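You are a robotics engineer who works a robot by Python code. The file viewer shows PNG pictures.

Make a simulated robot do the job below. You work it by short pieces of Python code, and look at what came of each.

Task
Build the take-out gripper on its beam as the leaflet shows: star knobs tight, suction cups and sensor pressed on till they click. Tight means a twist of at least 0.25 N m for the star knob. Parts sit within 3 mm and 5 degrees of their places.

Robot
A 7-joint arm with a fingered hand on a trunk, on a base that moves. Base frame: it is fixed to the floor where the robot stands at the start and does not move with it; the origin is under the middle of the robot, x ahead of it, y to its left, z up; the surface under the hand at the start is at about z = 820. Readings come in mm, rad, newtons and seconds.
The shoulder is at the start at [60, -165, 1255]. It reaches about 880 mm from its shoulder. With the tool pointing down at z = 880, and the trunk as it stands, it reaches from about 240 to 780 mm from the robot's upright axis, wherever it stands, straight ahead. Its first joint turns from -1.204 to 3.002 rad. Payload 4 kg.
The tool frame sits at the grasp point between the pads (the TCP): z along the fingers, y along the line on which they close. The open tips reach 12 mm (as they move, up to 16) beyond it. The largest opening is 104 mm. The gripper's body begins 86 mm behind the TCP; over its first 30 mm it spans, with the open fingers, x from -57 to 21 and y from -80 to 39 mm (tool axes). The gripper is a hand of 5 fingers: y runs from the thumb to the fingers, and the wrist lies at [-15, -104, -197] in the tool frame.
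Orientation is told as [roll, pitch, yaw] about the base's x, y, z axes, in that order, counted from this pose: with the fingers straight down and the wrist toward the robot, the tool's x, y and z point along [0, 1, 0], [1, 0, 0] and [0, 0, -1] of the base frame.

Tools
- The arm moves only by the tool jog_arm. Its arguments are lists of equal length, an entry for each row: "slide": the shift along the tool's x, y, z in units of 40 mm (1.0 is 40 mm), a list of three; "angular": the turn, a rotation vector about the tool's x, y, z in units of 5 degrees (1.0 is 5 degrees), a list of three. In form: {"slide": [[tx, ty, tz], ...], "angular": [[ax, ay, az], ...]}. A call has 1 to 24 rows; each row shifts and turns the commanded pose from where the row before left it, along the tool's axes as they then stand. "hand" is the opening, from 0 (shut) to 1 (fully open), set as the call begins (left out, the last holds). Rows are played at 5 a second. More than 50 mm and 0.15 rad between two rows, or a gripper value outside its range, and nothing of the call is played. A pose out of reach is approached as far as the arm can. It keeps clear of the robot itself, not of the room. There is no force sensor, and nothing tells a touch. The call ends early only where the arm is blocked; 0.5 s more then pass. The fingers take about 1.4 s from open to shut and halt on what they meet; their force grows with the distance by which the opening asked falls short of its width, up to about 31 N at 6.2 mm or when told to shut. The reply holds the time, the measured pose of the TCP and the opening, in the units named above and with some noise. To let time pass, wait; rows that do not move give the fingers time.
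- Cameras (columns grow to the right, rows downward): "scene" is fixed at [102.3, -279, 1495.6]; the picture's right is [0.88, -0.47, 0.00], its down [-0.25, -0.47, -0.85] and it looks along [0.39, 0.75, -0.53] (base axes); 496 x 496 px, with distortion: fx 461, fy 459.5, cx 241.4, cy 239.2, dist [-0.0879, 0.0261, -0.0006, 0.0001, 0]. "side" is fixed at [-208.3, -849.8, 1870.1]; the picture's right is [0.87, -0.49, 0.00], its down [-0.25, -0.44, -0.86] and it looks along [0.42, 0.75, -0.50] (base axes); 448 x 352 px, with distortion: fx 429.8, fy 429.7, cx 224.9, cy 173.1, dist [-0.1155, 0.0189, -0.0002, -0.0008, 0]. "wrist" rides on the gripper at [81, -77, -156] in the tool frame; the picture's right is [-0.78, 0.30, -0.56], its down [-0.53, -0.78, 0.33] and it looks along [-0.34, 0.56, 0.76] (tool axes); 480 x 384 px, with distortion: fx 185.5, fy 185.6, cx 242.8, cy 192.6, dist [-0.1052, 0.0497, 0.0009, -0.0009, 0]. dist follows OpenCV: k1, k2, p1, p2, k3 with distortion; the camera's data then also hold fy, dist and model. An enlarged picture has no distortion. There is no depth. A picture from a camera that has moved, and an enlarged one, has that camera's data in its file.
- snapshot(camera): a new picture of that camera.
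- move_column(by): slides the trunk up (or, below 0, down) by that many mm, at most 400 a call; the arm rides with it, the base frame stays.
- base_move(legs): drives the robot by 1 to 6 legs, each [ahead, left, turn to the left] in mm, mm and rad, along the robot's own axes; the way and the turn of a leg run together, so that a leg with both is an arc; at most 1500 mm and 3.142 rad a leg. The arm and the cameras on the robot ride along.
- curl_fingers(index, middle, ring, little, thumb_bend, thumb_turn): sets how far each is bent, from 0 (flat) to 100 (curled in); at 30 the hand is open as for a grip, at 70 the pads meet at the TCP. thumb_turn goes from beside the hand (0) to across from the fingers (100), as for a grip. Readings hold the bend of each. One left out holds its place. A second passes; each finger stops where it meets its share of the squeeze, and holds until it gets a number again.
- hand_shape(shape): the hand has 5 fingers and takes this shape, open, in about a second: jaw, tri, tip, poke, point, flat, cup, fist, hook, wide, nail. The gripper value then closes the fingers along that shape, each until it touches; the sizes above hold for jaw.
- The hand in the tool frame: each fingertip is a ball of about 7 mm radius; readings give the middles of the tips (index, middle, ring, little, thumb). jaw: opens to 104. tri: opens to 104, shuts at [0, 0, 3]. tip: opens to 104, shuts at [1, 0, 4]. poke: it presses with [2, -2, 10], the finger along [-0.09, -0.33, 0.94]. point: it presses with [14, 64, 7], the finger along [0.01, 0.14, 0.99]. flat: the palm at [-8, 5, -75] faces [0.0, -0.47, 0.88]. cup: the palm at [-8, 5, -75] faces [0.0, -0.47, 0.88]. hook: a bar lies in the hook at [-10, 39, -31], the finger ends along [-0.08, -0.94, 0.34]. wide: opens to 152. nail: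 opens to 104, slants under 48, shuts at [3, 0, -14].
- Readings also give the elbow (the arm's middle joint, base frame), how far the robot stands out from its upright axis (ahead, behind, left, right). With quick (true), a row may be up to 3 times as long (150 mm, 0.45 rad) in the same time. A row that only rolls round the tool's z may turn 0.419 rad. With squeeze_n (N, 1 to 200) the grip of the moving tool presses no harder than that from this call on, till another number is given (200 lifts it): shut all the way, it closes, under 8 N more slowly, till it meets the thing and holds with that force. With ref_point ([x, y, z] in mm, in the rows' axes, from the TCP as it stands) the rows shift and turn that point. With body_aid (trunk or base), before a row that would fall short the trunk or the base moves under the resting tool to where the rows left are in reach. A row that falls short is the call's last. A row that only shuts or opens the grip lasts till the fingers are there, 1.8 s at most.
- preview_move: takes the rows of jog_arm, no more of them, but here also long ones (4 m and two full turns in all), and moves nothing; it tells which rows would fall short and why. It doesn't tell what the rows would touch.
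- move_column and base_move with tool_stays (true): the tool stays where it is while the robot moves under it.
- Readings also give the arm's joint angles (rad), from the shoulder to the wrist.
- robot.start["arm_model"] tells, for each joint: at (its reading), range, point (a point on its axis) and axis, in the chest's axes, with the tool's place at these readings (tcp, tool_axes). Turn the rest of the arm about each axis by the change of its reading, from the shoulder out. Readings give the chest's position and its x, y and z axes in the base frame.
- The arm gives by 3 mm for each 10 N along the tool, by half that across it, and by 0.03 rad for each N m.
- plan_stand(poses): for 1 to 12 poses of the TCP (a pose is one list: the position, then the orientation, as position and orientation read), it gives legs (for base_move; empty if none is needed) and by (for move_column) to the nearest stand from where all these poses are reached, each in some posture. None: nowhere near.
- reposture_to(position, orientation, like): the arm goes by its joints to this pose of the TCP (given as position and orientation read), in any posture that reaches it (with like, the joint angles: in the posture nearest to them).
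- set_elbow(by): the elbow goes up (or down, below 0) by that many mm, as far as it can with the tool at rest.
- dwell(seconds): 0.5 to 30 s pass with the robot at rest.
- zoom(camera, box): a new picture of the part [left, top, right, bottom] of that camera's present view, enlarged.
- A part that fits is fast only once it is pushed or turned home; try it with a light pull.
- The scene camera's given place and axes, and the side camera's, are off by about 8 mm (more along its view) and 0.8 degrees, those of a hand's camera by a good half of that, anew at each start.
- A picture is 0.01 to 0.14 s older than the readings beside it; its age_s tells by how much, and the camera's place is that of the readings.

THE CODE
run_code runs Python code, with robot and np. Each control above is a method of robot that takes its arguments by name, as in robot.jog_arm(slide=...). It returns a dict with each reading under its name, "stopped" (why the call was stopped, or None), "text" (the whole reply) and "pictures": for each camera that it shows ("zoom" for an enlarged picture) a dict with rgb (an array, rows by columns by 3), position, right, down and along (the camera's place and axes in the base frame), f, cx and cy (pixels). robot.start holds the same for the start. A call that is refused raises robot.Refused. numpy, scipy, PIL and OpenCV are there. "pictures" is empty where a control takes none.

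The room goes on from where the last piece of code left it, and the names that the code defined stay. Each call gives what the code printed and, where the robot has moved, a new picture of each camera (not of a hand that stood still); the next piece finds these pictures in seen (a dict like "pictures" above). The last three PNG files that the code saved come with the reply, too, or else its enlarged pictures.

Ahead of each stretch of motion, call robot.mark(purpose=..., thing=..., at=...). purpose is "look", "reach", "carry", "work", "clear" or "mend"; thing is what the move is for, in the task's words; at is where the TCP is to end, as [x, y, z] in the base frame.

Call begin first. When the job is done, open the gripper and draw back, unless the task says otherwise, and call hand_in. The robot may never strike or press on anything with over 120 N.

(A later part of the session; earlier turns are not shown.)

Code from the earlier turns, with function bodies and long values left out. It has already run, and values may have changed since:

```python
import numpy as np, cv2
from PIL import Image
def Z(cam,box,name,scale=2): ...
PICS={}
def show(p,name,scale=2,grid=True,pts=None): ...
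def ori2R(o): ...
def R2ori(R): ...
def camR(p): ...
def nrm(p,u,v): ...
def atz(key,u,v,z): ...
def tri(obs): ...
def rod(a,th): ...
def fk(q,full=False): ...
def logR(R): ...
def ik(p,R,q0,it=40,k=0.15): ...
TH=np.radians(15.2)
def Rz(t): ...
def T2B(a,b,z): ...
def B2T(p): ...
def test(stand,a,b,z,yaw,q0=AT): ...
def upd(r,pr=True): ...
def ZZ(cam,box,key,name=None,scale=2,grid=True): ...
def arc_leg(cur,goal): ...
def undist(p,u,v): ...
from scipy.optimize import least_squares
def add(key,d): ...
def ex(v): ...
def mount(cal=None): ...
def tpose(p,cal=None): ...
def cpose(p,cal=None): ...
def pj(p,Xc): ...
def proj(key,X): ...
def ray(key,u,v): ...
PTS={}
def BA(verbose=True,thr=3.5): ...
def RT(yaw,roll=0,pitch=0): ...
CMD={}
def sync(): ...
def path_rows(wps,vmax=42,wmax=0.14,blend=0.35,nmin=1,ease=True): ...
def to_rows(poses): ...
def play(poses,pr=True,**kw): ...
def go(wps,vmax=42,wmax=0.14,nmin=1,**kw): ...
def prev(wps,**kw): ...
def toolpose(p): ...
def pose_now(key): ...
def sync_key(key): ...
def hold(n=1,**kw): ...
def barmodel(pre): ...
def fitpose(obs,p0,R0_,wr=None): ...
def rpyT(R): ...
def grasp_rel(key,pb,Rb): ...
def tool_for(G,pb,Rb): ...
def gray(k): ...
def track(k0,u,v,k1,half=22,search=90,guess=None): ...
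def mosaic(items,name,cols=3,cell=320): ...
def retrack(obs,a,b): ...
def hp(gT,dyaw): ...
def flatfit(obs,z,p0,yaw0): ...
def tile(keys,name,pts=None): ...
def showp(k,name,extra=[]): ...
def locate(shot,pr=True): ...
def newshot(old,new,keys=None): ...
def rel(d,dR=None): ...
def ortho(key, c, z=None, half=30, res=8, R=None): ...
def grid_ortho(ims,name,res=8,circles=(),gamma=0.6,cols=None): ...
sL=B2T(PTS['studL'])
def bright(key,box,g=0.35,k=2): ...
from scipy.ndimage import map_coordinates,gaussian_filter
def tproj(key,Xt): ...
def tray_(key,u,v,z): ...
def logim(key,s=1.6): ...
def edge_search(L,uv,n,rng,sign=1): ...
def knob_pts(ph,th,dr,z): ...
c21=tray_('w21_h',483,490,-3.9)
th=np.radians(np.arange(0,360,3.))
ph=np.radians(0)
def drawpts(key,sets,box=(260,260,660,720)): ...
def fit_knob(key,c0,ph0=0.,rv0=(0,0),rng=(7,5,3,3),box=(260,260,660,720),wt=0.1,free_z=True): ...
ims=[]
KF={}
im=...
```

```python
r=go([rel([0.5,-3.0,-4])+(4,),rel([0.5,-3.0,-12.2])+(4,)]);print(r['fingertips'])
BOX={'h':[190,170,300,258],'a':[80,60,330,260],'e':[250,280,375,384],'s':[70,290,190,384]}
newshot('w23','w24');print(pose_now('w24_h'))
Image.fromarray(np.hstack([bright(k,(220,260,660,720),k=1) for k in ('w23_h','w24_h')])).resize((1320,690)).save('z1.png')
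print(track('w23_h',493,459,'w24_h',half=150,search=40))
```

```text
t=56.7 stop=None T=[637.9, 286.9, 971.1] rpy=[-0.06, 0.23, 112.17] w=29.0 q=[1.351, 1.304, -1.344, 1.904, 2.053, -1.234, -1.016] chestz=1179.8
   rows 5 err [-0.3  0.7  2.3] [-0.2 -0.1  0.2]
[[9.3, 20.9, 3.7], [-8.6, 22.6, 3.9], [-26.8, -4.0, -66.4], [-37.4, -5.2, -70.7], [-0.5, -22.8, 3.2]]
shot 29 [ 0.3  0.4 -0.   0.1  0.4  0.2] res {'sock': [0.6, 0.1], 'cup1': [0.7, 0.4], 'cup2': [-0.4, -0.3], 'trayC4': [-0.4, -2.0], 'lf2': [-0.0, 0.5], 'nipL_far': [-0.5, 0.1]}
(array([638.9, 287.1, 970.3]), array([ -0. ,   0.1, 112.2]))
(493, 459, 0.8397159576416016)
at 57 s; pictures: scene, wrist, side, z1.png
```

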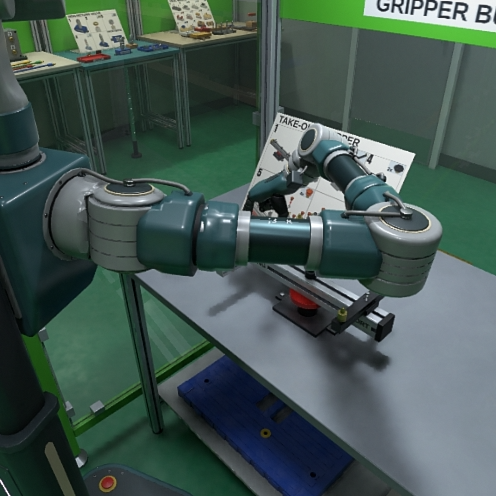

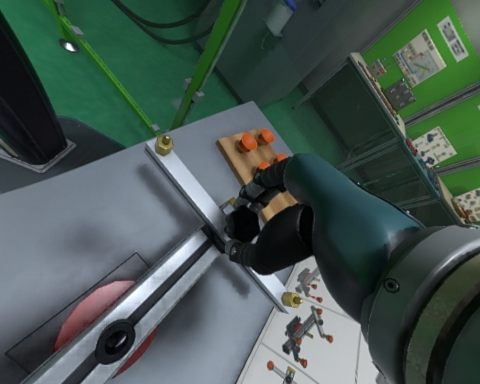

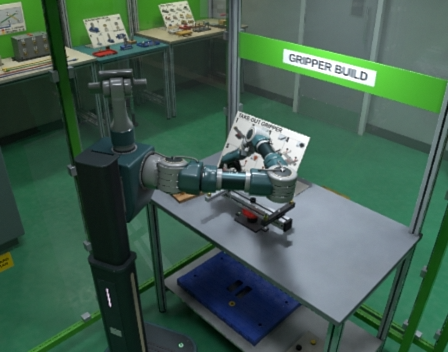

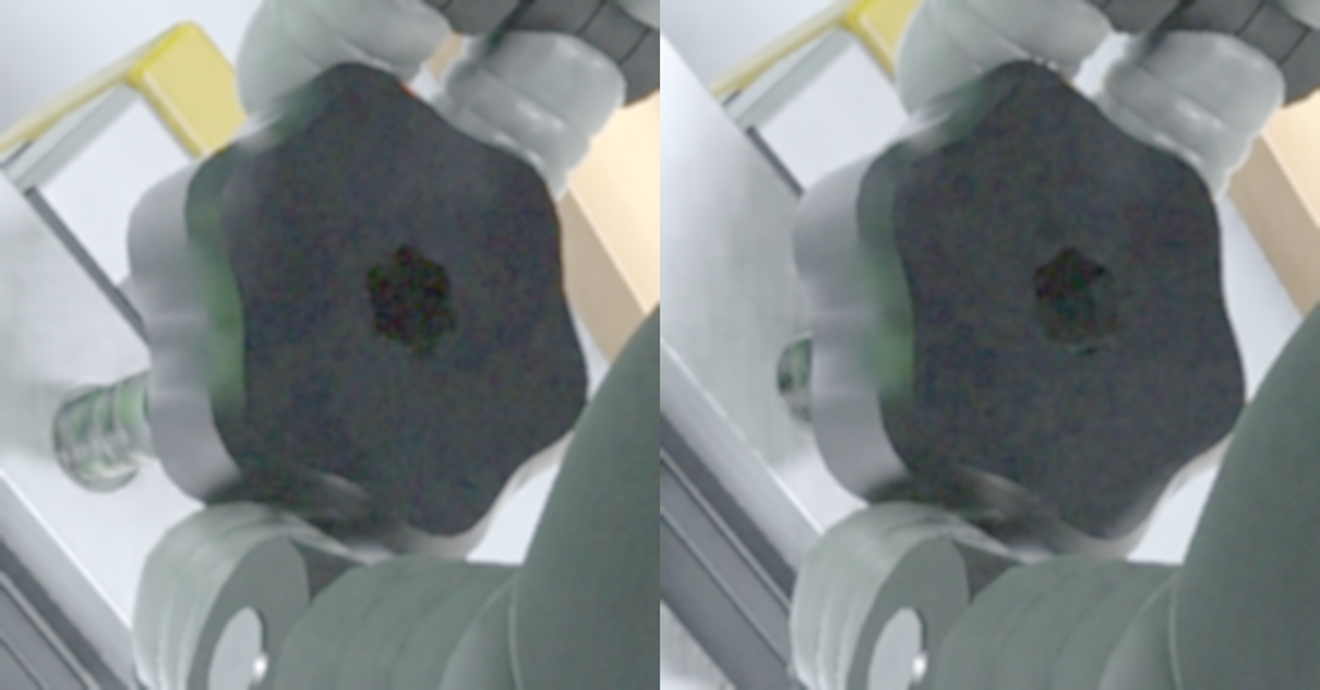

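```python
r=go([rel([-1.2,-0.3,-2.5])+(3,)]);print(r['fingertips'])
newshot('w24','w25');print(pose_now('w25_h'))
Image.fromarray(np.hstack([bright(k,(220,260,660,720),k=1) for k in ('w24_h','w25_h')])).resize((1320,690)).save('z1.png')
print(track('w23_h',493,459,'w25_h',half=150,search=40))
```

```text
t=57.4 stop=None T=[638.0, 286.3, 967.7] rpy=[-0.06, 0.23, 112.17] w=28.8 q=[1.346, 1.306, -1.346, 1.911, 2.047, -1.227, -1.016] chestz=1179.7
   rows 2 err [1.  0.5 1.4] [-0.2 -0.1  0.2]
[[9.3, 20.9, 3.7], [-8.6, 22.6, 3.9], [-26.8, -4.0, -66.4], [-37.4, -5.2, -70.7], [0.1, -23.4, 3.0]]
shot 30 [-0.1  0.5  0.1  0.4  0.7  0.5] res {'sock': [0.6, 0.1], 'cup1': [0.6, -0.3], 'cup2': [-0.4, -1.0], 'trayC4': [-0.0, -1.8], 'lf2': [0.0, 0.6], 'nipL_far': [-0.8, -0.1]}
(array([638. , 287.1, 967.6]), array([ -0. ,   0.2, 112.2]))
(493, 459, 0.8148183822631836)
at 57 s; pictures: scene, wrist, side, z1.png
```

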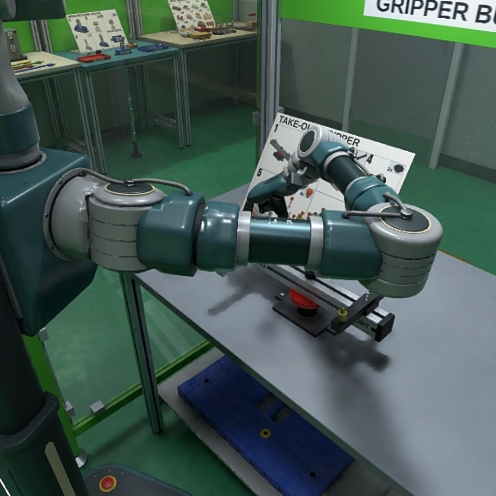

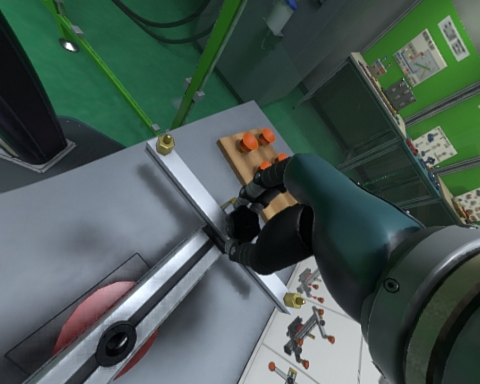

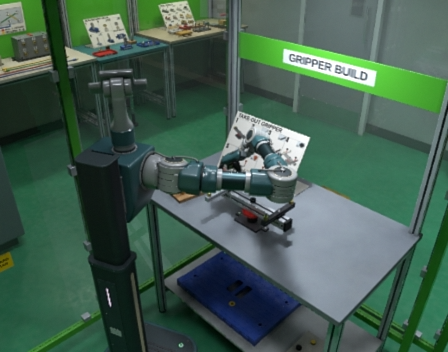

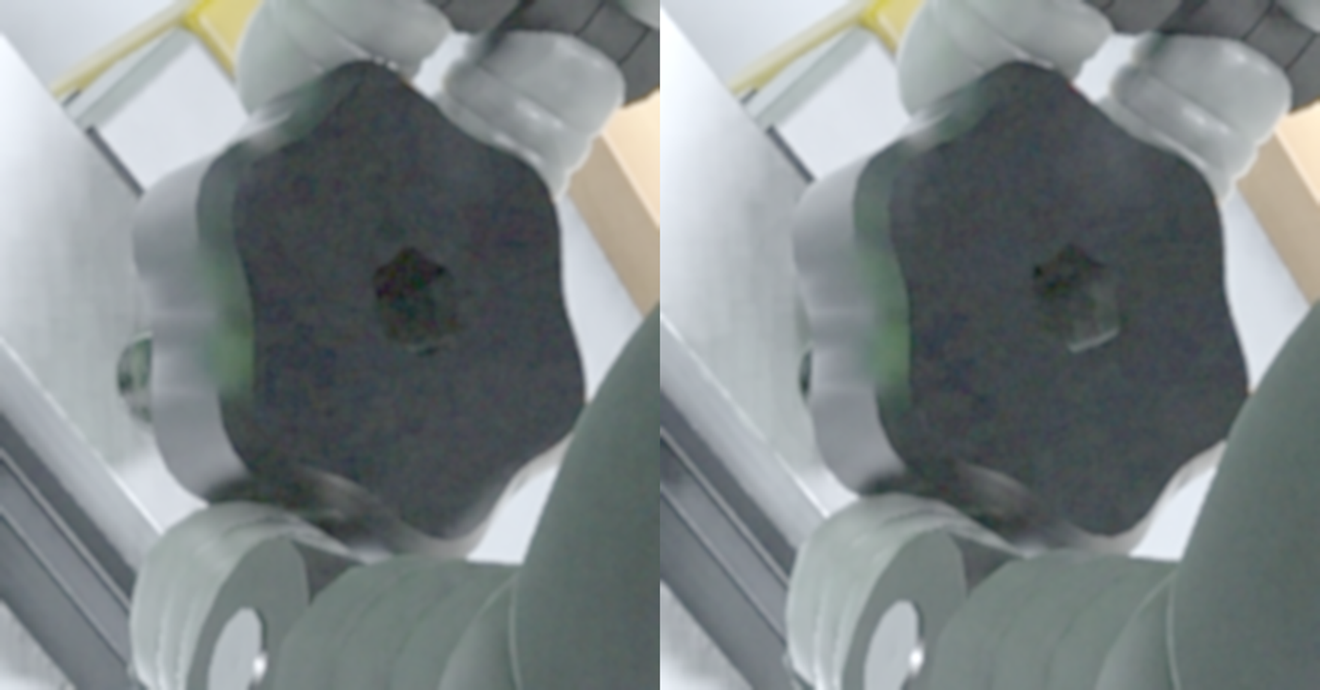

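```python
r=go([rel([0,0,-4])+(3,)]);print(r['fingertips'])
newshot('w25','w26');print(pose_now('w26_h'))
Image.fromarray(np.hstack([bright(k,(220,260,660,720),k=1) for k in ('w25_h','w26_h')])).resize((1320,690)).save('z1.png')
print(track('w23_h',493,459,'w26_h',half=150,search=40))
```

```text
t=58.5 stop=None T=[637.0, 287.1, 963.1] rpy=[-0.06, 0.23, 112.17] w=27.9 q=[1.337, 1.307, -1.349, 1.913, 2.044, -1.216, -1.023] chestz=1179.7
   rows 3 err [-0.   1.3  0.8] [-0.2 -0.1  0.2]
[[9.3, 20.9, 3.7], [-8.6, 22.6, 3.9], [-26.8, -4.0, -66.4], [-37.4, -5.2, -70.7], [0.1, -23.4, 3.0]]
shot 31 [ 0.1  0.2  0.2 -0.1  0.5  0.3] res {'sock': [0.9, 0.3], 'cup1': [0.6, -0.6], 'cup2': [-0.4, -1.5], 'trayC4': [-0.0, -2.4], 'lf2': [-0.3, 1.7], 'nipL_far': [-1.1, -0.6]}
(array([637.3, 286.9, 962.7]), array([ -0. ,   0.2, 112.2]))
(490, 462, 0.8168299794197083)
at 58 s; pictures: scene, wrist, side, z1.png
```

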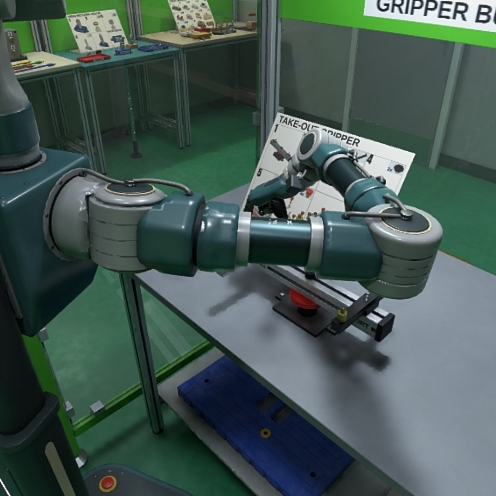

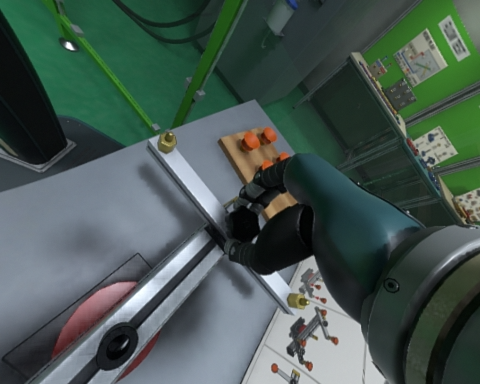

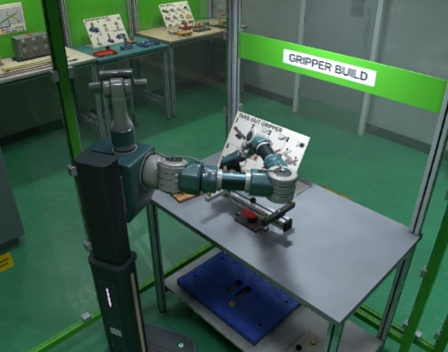

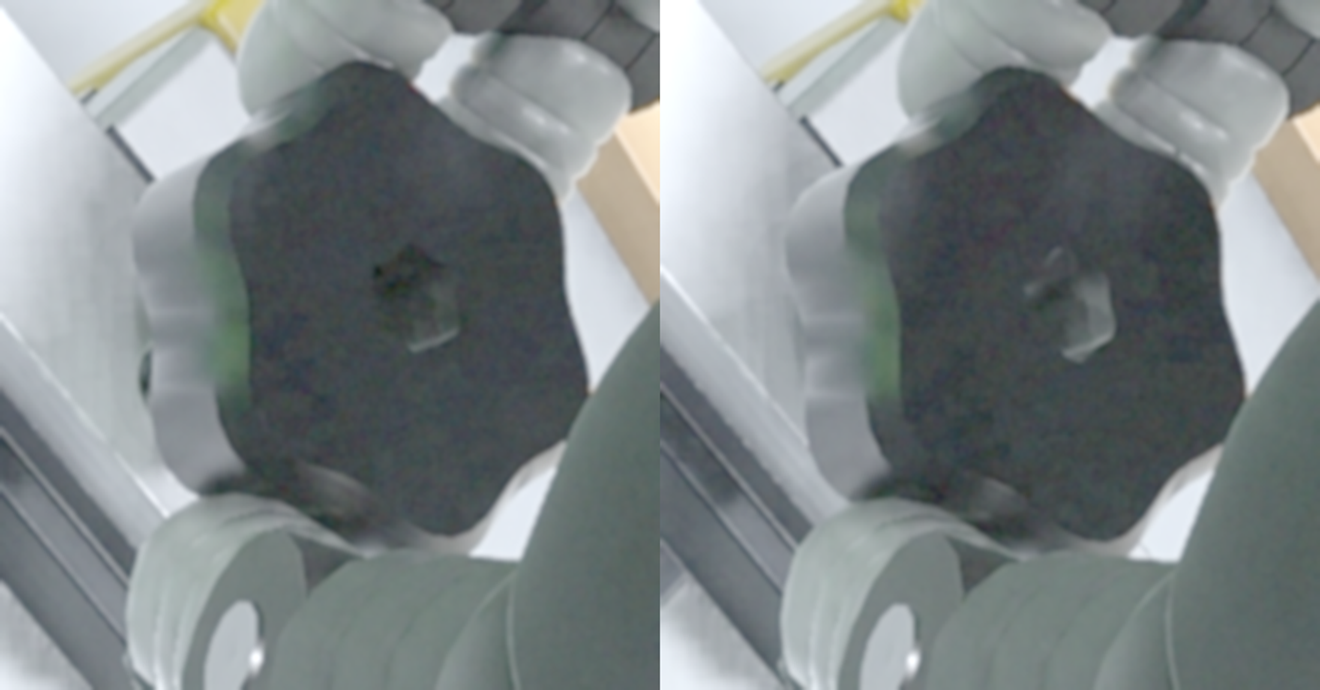

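```python
r=go([rel([0.3,0,-3.5])+(3,)]);print(r['fingertips'])
newshot('w26','w27');print(pose_now('w27_h'))
Image.fromarray(np.hstack([bright(k,(220,260,660,720),k=1) for k in ('w26_h','w27_h')])).resize((1320,690)).save('z1.png')
print(track('w23_h',493,459,'w27_h',half=150,search=40))
ax=PTS['studL'].copy()
def turn_poses(ax,deg,n,dz=0,ease=True):
    out=[];p0,Rr=CMD['p'],CMD['R']
    w=np.ones(n)
    if ease and n>3: w[0]=w[-1]=0.55
    for f in np.cumsum(w)/w.sum():
        Q=Rz(np.radians(deg)*f);p=ax+Q@(p0-ax);p[2]=p0[2]+dz*f;out.append((p,Q@Rr))
    return out
S,A=to_rows(turn_poses(ax,-180,23,-1));print(robot.preview_move(slide=S,angular=A)['text'])
```

```text
t=59.6 stop=None T=[636.6, 288.1, 963.1] rpy=[-0.23, 0.11, 112.11] w=27.4 q=[1.332, 1.307, -1.349, 1.911, 2.044, -1.211, -1.025] chestz=1179.9
   rows 3 err [-0.7  2.2  4.3] [-0.  -0.3  0.1]
[[9.5, 20.2, 3.3], [-9.8, 20.7, 3.9], [-26.8, -4.0, -66.4], [-37.4, -5.2, -70.7], [0.1, -23.4, 2.7]]
shot 32 [ 0.3 -0.1 -0.1 -0.4  0.8  1.3] res {'sock': [1.2, 0.4], 'cup1': [0.2, -1.1], 'cup2': [-0.8, -2.0], 'trayC4': [-0.7, -2.8], 'lf2': [-0.3, 1.8], 'nipL_far': [-1.6, -0.3]}
(array([637. , 287.2, 962. ]), array([ -0.1,   0.1, 112.1]))
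(494, 464, 0.8020064234733582)
every row is in reach
fingertips at the last pose, as now bent (base frame): [[558.0, 441.0, 956.0], [545.0, 429.0, 956.0], [516.0, 438.0, 1026.0], [506.0, 433.0, 1031.0], [525.0, 469.0, 957.0]]
at 60 s; pictures: scene, wrist, side, z1.png
```

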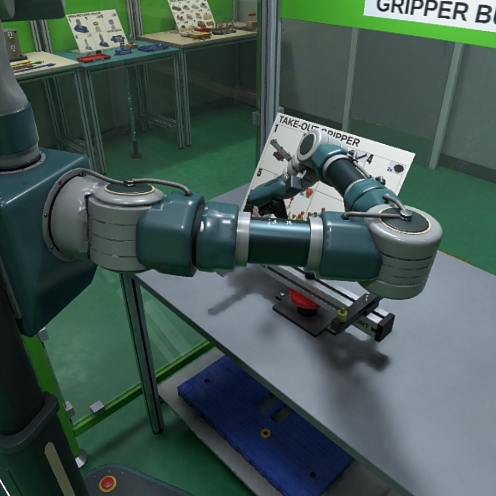

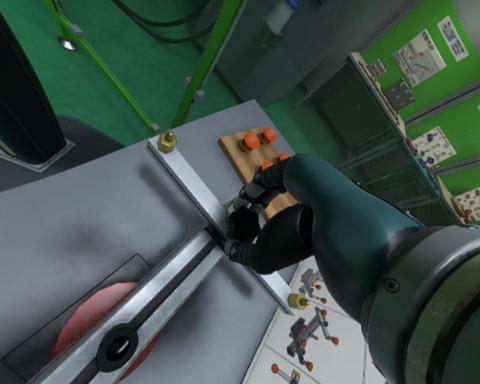

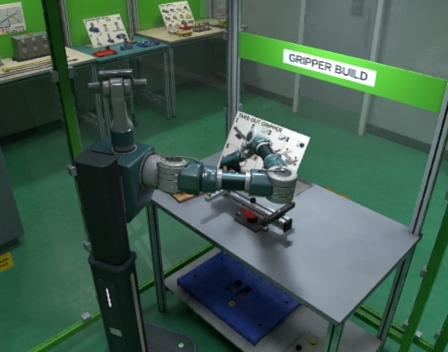

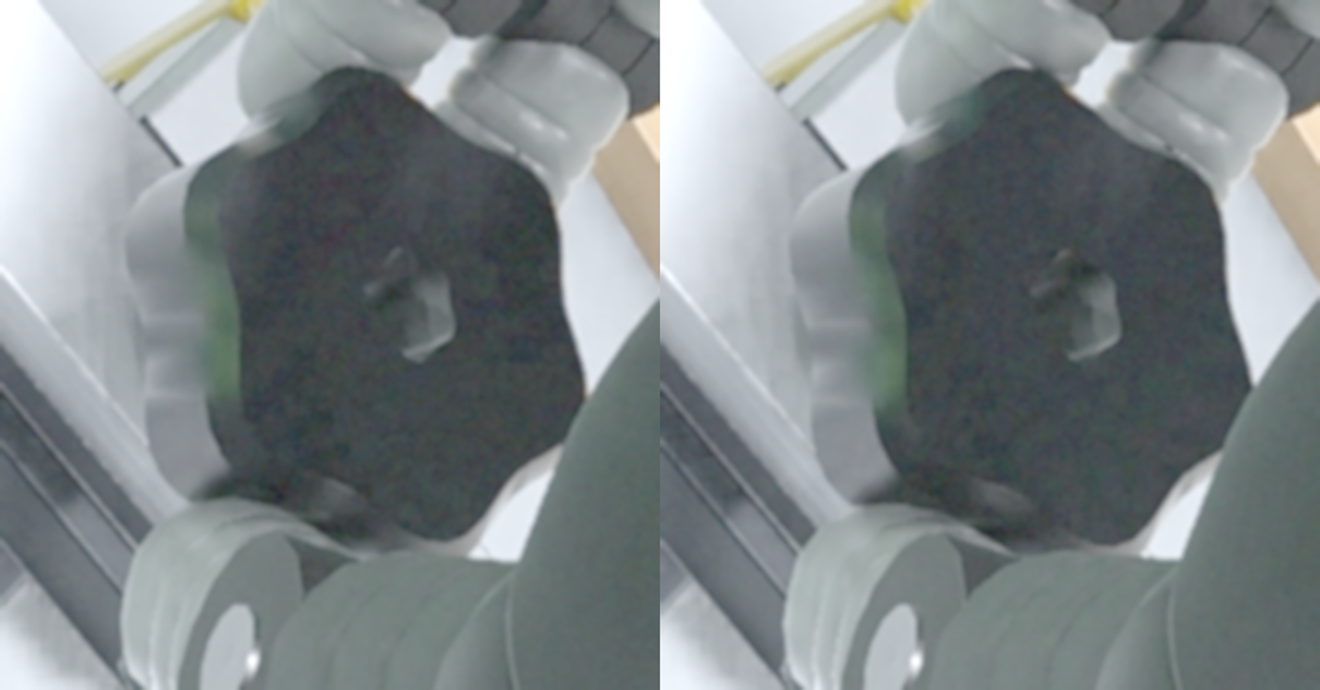

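```python
robot.mark(purpose='work',thing='star knob',at=T2B(sL[0],sL[1],960).tolist())
ax=PTS['studL']-Rz(TH)@np.array([-0.3,1.2,0])
r=play(turn_poses(ax,-180,23,0));print(r['fingertips'],B2T(r['elbow']),r.get("joints allow a turn about the tool's z of"))
ZZ('wrist',BOX['h'],'w28_h')
Image.fromarray(np.hstack([bright(k,(220,260,660,720),k=1) for k in ('w27_h','w28_h')])).resize((1320,690)).save('z1.png')
ZZ('scene',[222,205,305,288],'s28');showp('s28','z2.png')
```

```text
t=64.7 stop=None T=[640.1, 291.1, 960.5] rpy=[0.46, -0.34, -68.03] w=28.4 q=[1.765, 0.827, -1.871, 2.087, 1.41, -1.997, 2.834] chestz=1180.2
   rows 23 err [1.4 1.  1.7] [-0.1 -0.6 -0. ]
[[9.5, 19.2, 2.9], [-8.3, 21.9, 2.9], [-26.8, -4.0, -66.4], [-37.4, -5.2, -70.7], [0.0, -20.6, 3.2]] [ 594.4   69.  1221.3] [0.175, -5.585]
at 65 s; pictures: scene, wrist, side, z1.png, z2.png
```

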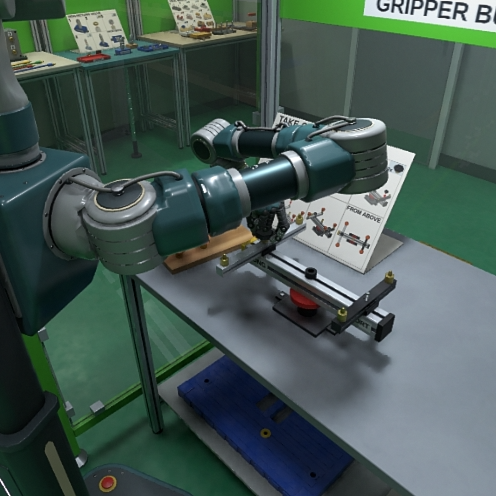

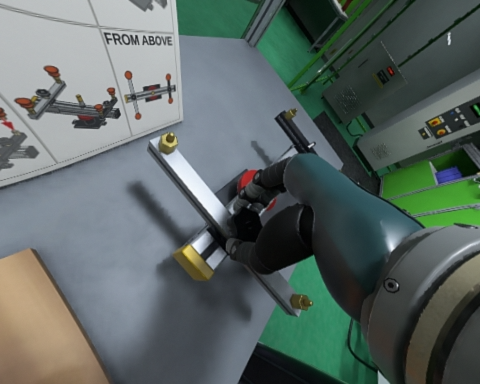

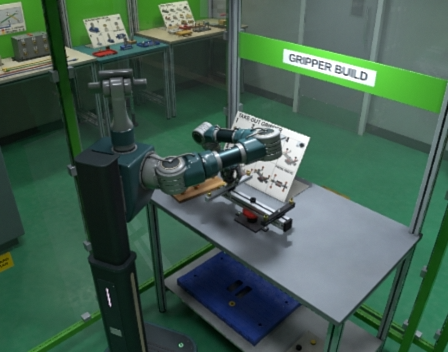

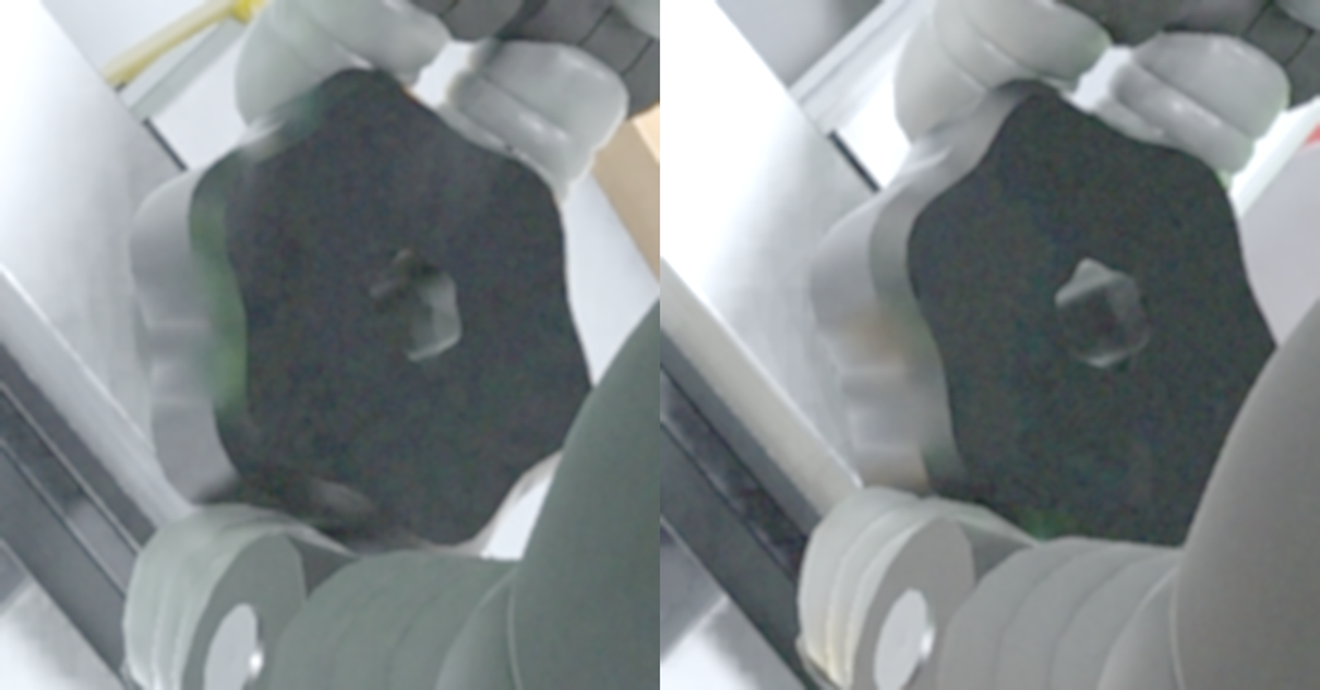

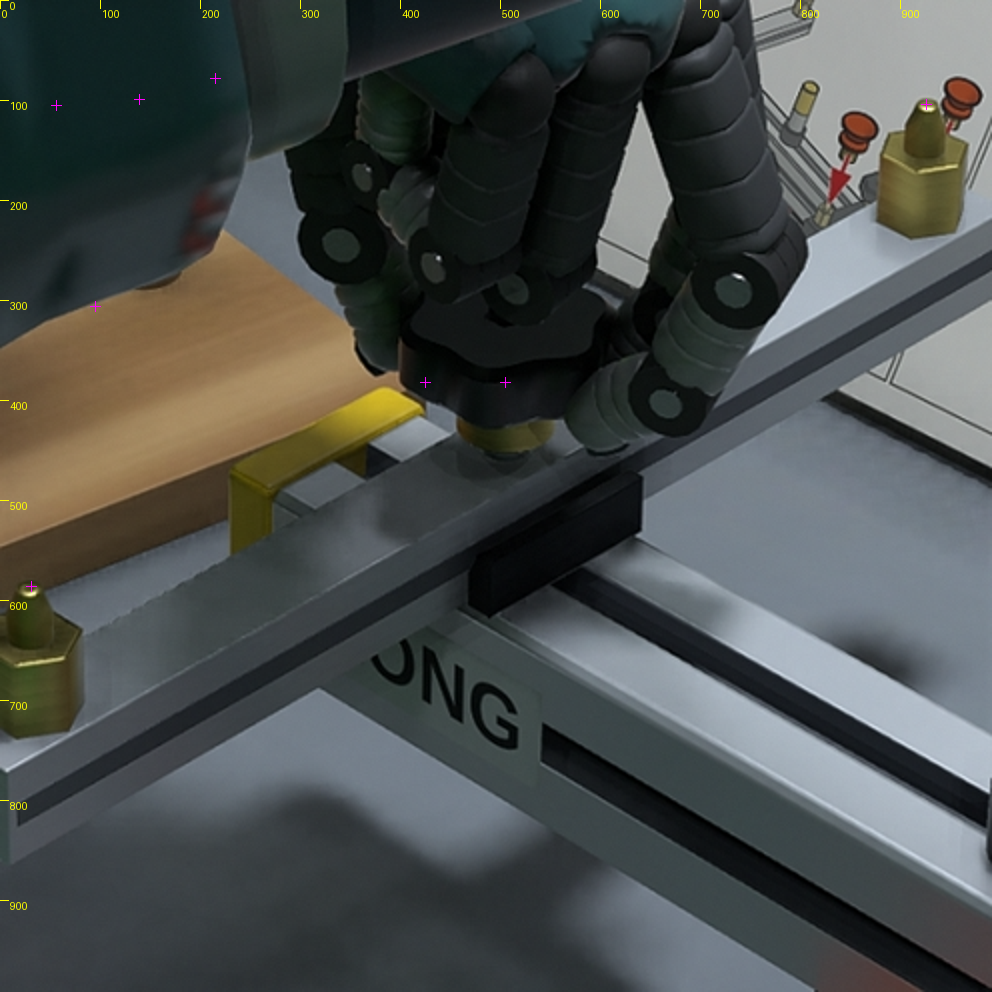

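```python
def knob_phase(key,c0):
    # coarse search over phase and centre by edge strength, in tool axes
    L=logim(key,2.0);th=np.radians(np.arange(0,360,4.));best=[]
    gy,gx=np.gradient(L)
    for ph in np.arange(-30,30,2.):
        base=knob_pts(np.radians(ph),th,-2,0);uv0=tproj(key,c0+base);tg=np.roll(uv0,-1,0)-np.roll(uv0,1,0);n=np.stack([tg[:,1],-tg[:,0]],1);n/=np.linalg.norm(n,axis=1)[:,None];n*=np.sign(np.sum(n*(uv0-uv0.mean(0)),1).mean())
        du=np.arange(-40,41,2.);DU,DV=np.meshgrid(du,du);U=uv0[:,0][None]+DU.reshape(-1,1);V=uv0[:,1][None]+DV.reshape(-1,1)
        Ui=np.clip(U.round().astype(int),0,959);Vi=np.clip(V.round().astype(int),0,767)
        g=gx[Vi,Ui]*n[:,0]+gy[Vi,Ui]*n[:,1];sc=np.clip(g,0,0.12).sum(1);j=sc.argmax();best.append((sc[j],ph,DU.ravel()[j],DV.ravel()[j]))
    sc,ph,du,dv=max(best);u,v=tproj(key,c0)+[du,dv];c=tray_(key,u,v,c0[2])
    return ph,c,drawpts(key,[(tproj(key,c+knob_pts(np.radians(ph),th,-2,0)),(255,0,0))],(220,260,660,720))
for k in ('w27_h','w28_h'):
    ph,c,im=knob_phase(k,np.array([0,1,-5.]));print(k,ph,c)
def yaw_now(): return np.degrees(R2ori(Rz(-TH)@CMD['R'])[2])
def roll_rows(deg,step):
    n=int(np.ceil(abs(np.radians(deg))/step+0.9));w=np.ones(n);w[0]=w[-1]=0.55;w*=np.radians(deg)/w.sum()
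    p,R=CMD['p'],CMD['R'];out=[]
    for a in w: R=R@Rz(-a);out.append((p,R))
    return out
def after(poses):
    CMD['p'],CMD['R']=poses[-1]
def seq(first,fn):
    sv=dict(CMD);after(first);more=fn();CMD.update(sv);return first+more
KY={'y':yaw_now()-ph};print('valley yaw',KY)
cen=PTS['studL']-Rz(TH)@np.array([0.5,1.0,0]);cen[2]=960.3
first=[(CMD['p'],CMD['R']),(cen,RT(yaw_now()))]
poses=seq(first,lambda:roll_rows(240-ph,0.4))
S,A=to_rows(poses);print(len(S),robot.preview_move(slide=S,angular=A)['text'])
r=play(poses,hand=0.54);print(r['fingertips'],B2T(r['elbow']),r.get("joints allow a turn about the tool's z of"))
ZZ('wrist',BOX['h'],'w29_h');ph,c,im=knob_phase('w29_h',np.array([0,0,-5.]));print(ph,c);Image.fromarray(im).save('z1.png')
ZZ('scene',[222,205,305,288],'s29');showp('s29','z2.png')
```

```text
w27_h 0.0 [-1.7  2.2 -5. ]
w28_h -10.0 [-3.6  2.7 -5. ]
valley yaw {'y': np.float64(-58.0)}
14 every row is in reach
fingertips at the last pose, as now bent (base frame): [[523.0, 431.0, 958.0], [515.0, 448.0, 958.0], [535.0, 472.0, 1027.0], [532.0, 483.0, 1032.0], [559.0, 452.0, 958.0]]
t=69.2 stop=None T=[637.7, 289.2, 963.1] rpy=[0.0, -0.11, -177.69] w=56.0 q=[1.758, 0.934, -1.885, 1.637, 2.232, -1.723, -2.079] chestz=1180.0
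   rows 14 err [0.6 1.1 2.8] [-0.   0.1  0.3]
[[8.8, 35.3, 3.6], [-8.8, 34.8, 3.8], [-24.8, -7.3, -55.0], [-36.6, -9.4, -62.0], [0.1, -36.1, 3.0]] [ 578.9   35.2 1210.6] [4.538, -1.222]
0.0 [-0.1 -0.2 -5. ]
at 69 s; pictures: scene, wrist, side, z1.png, z2.png
```

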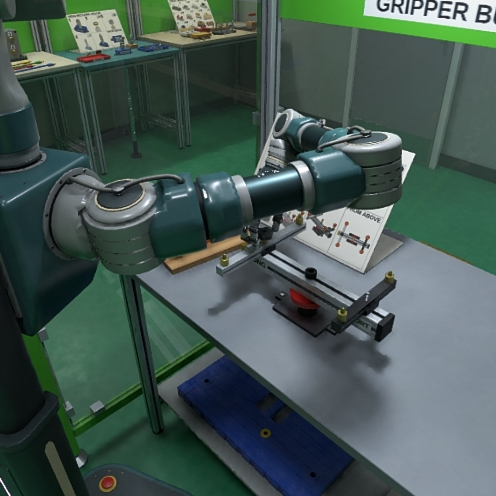

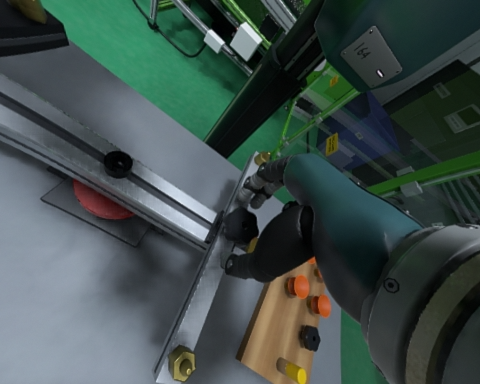

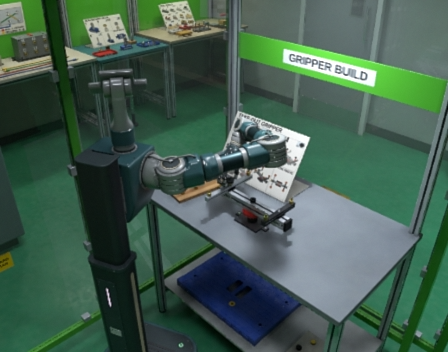

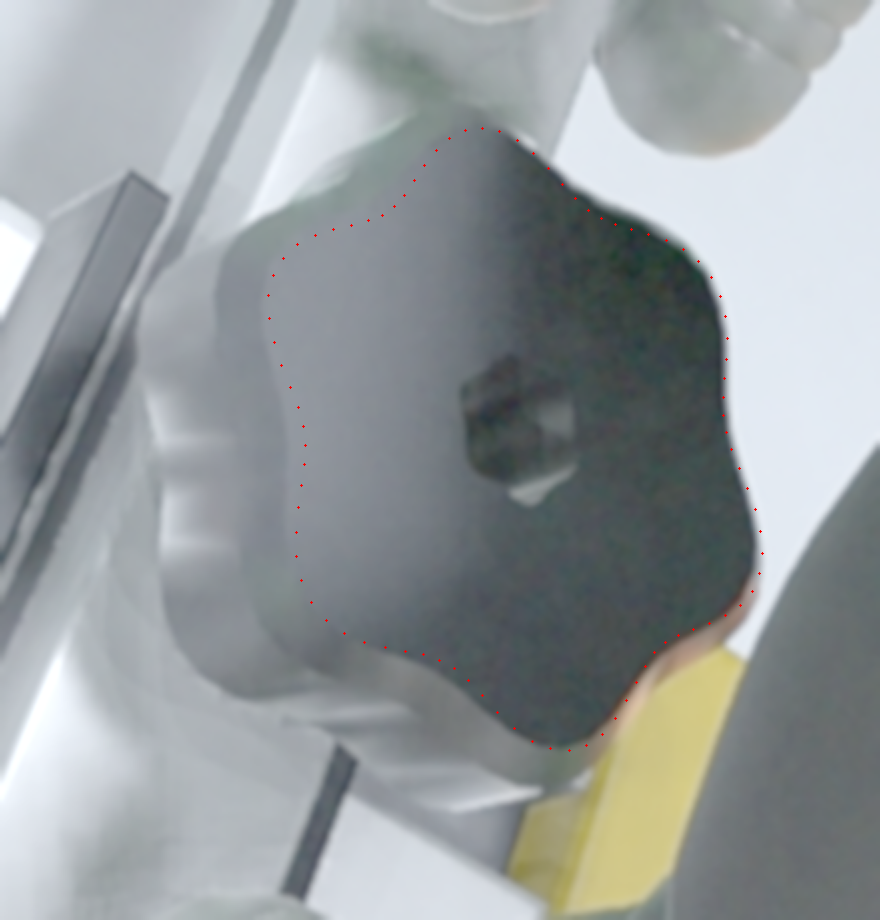

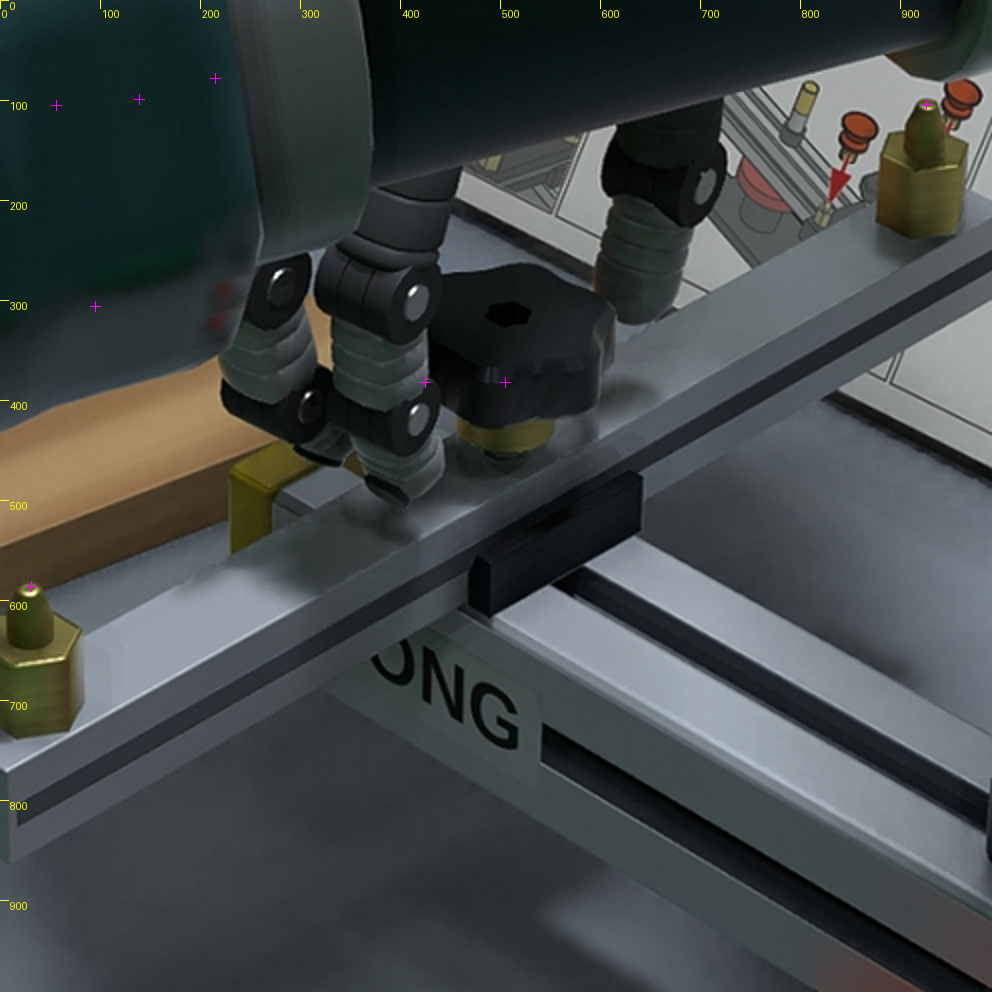

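```python
def z_on_axis(key,u,v,P):
    o,d=ray(key,u,v);t=np.dot(P[:2]-o[:2],d[:2])/np.dot(d[:2],d[:2]);X=o+t*d;return X[2],np.linalg.norm(X[:2]-P[:2])
print('top z',z_on_axis('s29',508,313,PTS['studL']))
r=hold(1,hand=0,squeeze_n=16);print(r['fingertips'])
poses=seq([rel([0,0,-1.5])],lambda:roll_rows(-240,0.26))
r=play(poses);print(r['fingertips'],B2T(r['elbow']))
ZZ('wrist',BOX['h'],'w30_h');ph,c,im=knob_phase('w30_h',np.array([0,0,-5.]));print(ph,c);Image.fromarray(im).save('z1.png')
ZZ('scene',[222,205,305,288],'s30')
def crops(keys,box,k=3,g=0.6):
    return np.hstack([cv2.resize((255*(gray(q)[box[1]:box[3],box[0]:box[2]]/255.)**g).astype(np.uint8),None,fx=k,fy=k,interpolation=cv2.INTER_CUBIC) for q in keys])
Image.fromarray(crops(['s28','s29','s30'],(390,250,630,500),k=2)).save('z2.png')
```

```text
top z (np.float64(966.2476209789941), np.float64(0.14951782160507632))
t=70.9 stop=None T=[637.4, 289.3, 963.1] rpy=[0.23, -0.06, -177.63] w=32.4 q=[1.758, 0.934, -1.887, 1.637, 2.231, -1.723, -2.075] chestz=1179.9
   rows 1 err [0.2 1.2 2.8] [-0.2  0.1  0.4]
[[8.0, 21.1, 4.2], [-9.0, 20.2, 4.0], [-24.8, -7.3, -55.0], [-36.6, -9.4, -62.0], [-0.2, -27.1, 2.3]]
t=75.2 stop=None T=[636.7, 288.1, 961.0] rpy=[0.23, -0.11, -58.06] w=28.4 q=[1.887, 0.836, -2.011, 2.157, 1.367, -1.881, 2.709] chestz=1179.5
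   rows 19 err [-0.5 -0.   2.2] [ 0.  -0.3 -0.1]
[[8.8, 18.7, 4.3], [-9.1, 19.5, 3.8], [-25.3, -5.4, -66.4], [-36.7, -5.8, -70.5], [-0.2, -24.3, 3.4]] [ 586.3   63.1 1249.6]
0.0 [ 0.1  1.  -5. ]
at 75 s; pictures: scene, wrist, side, z1.png, z2.png
```

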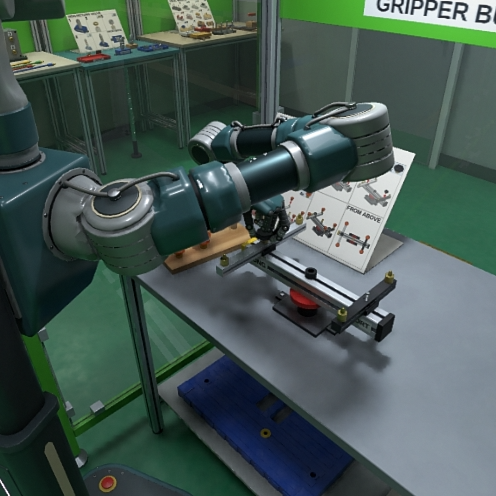

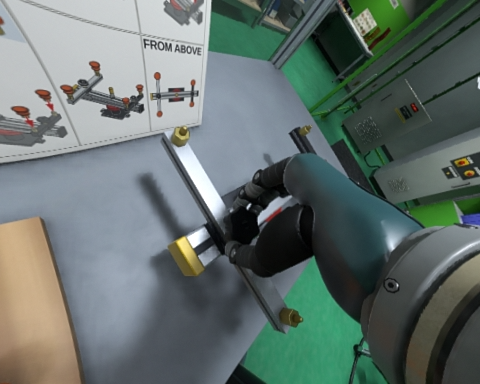

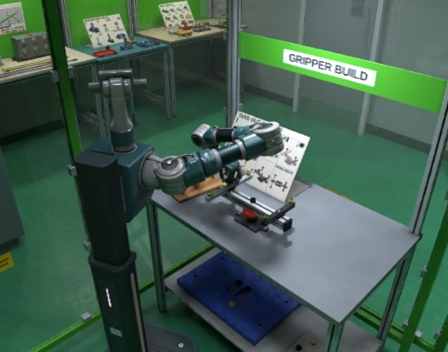

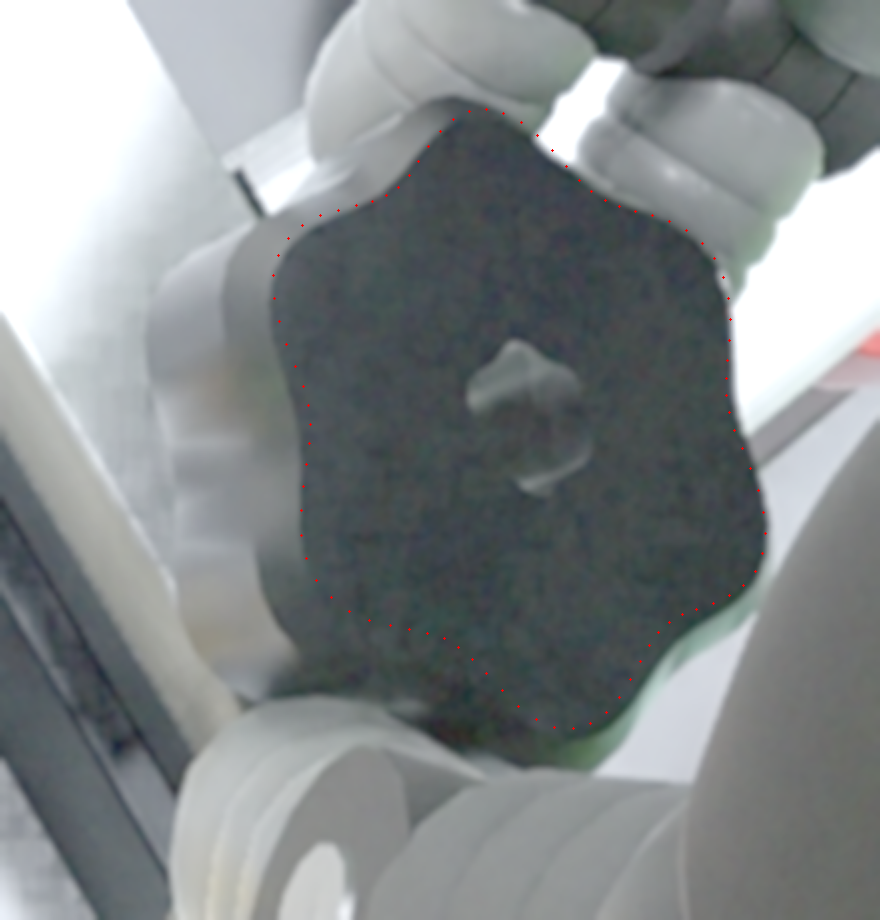

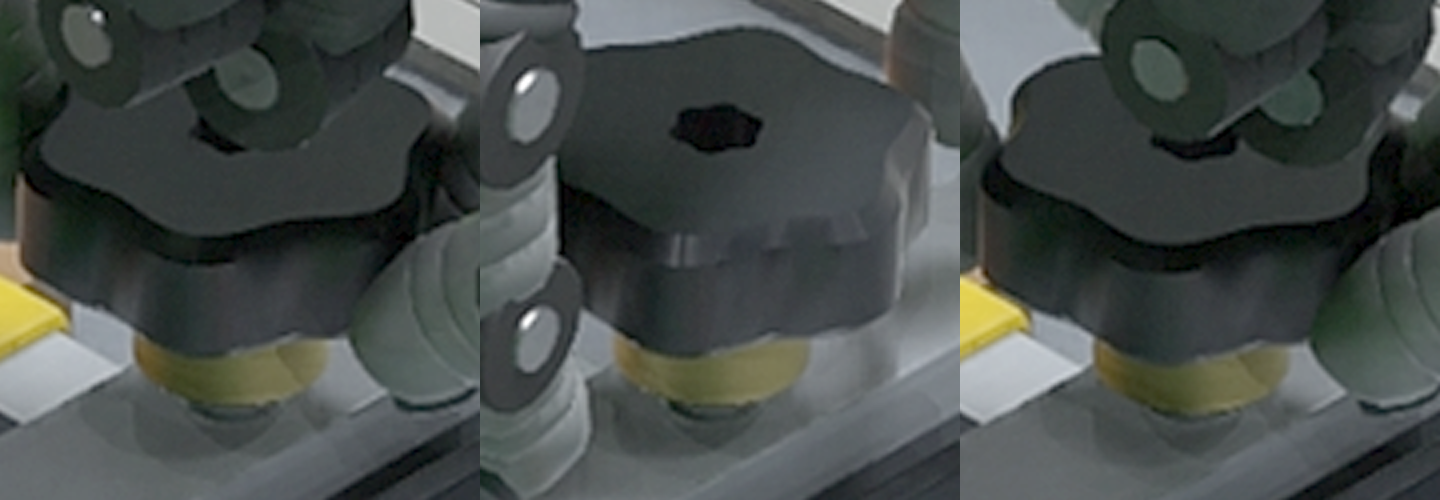

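```python
NS={'n':30}
def stroke(deg=240,sq=16,dz=-0.7,back=None,step=0.26,sbox=[222,205,305,288],ph=0,c0=(0,0,-5.)):
    back=deg if back is None else back
    poses=seq([(CMD['p'],CMD['R']),rel([0,0,dz])],lambda:roll_rows(back-ph,0.4))
    r=play(poses,hand=0.54)
    if r['stopped']:return r
    r=hold(1,hand=0,squeeze_n=sq,pr=False)
    r=play(roll_rows(-deg,step));print('   ',r['fingertips'][0],r['fingertips'][1],r['fingertips'][4],B2T(r['elbow']))
    NS['n']+=1;n=NS['n'];ZZ('wrist',BOX['h'],f'w{n}_h');ZZ('scene',sbox,f's{n}')
    p,c,im=knob_phase(f'w{n}_h',np.array(c0));print('    n',n,'phase',p,c);NS['ph']=p;NS['im']=im
    return r
r=stroke()
if not r['stopped'] and abs(NS['ph'])<=12: r=stroke(ph=NS['ph'])
Image.fromarray(NS['im']).save('z1.png')
Image.fromarray(crops([f's{i}' for i in range(30,NS['n']+1)],(390,250,630,500),k=2)).save('z2.png')
```

```text
t=79.6 stop=None T=[636.1, 288.7, 958.7] rpy=[0.06, -0.11, -177.92] w=55.3 q=[1.799, 0.923, -1.962, 1.637, 2.255, -1.684, -2.1] chestz=1180.8
   rows 14 err [-1.1  0.6  0.6] [-0.1  0.1  0.1]
t=85.6 stop=None T=[635.5, 287.1, 958.3] rpy=[-0.06, -0.17, -58.11] w=28.0 q=[1.902, 0.829, -2.035, 2.162, 1.374, -1.868, 2.719] chestz=1179.0
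   rows 18 err [-1.7 -1.   0.2] [-0.2 -0.  -0.1]
    [8.9, 20.6, 3.0] [-10.1, 17.6, 4.0] [-0.8, -23.1, 2.5] [ 585.8   66.3 1255. ]
    n 31 phase 4.0 [ 0.7  2.8 -5. ]
t=90.1 stop=None T=[638.0, 287.0, 959.2] rpy=[0.06, -0.23, 178.01] w=56.6 q=[1.782, 0.946, -1.936, 1.639, 2.258, -1.669, -2.046] chestz=1180.4
   rows 14 err [ 0.8 -1.2  1.8] [-0.1  0.2  0. ]
t=96.1 stop=None T=[638.7, 289.4, 958.0] rpy=[0.17, -0.34, -62.47] w=27.2 q=[1.927, 0.803, -2.065, 2.135, 1.426, -1.861, 2.784] chestz=1178.6
   rows 18 err [1.5 1.2 0.6] [-0.2 -0.3 -0.5]
    [9.0, 19.0, 3.4] [-9.2, 20.2, 4.5] [1.3, -23.1, 3.1] [ 584.5   69.9 1253.6]
    n 32 phase -8.0 [-1.4  1.8 -5. ]
at 96 s; pictures: scene, wrist, side, z1.png, z2.png
```

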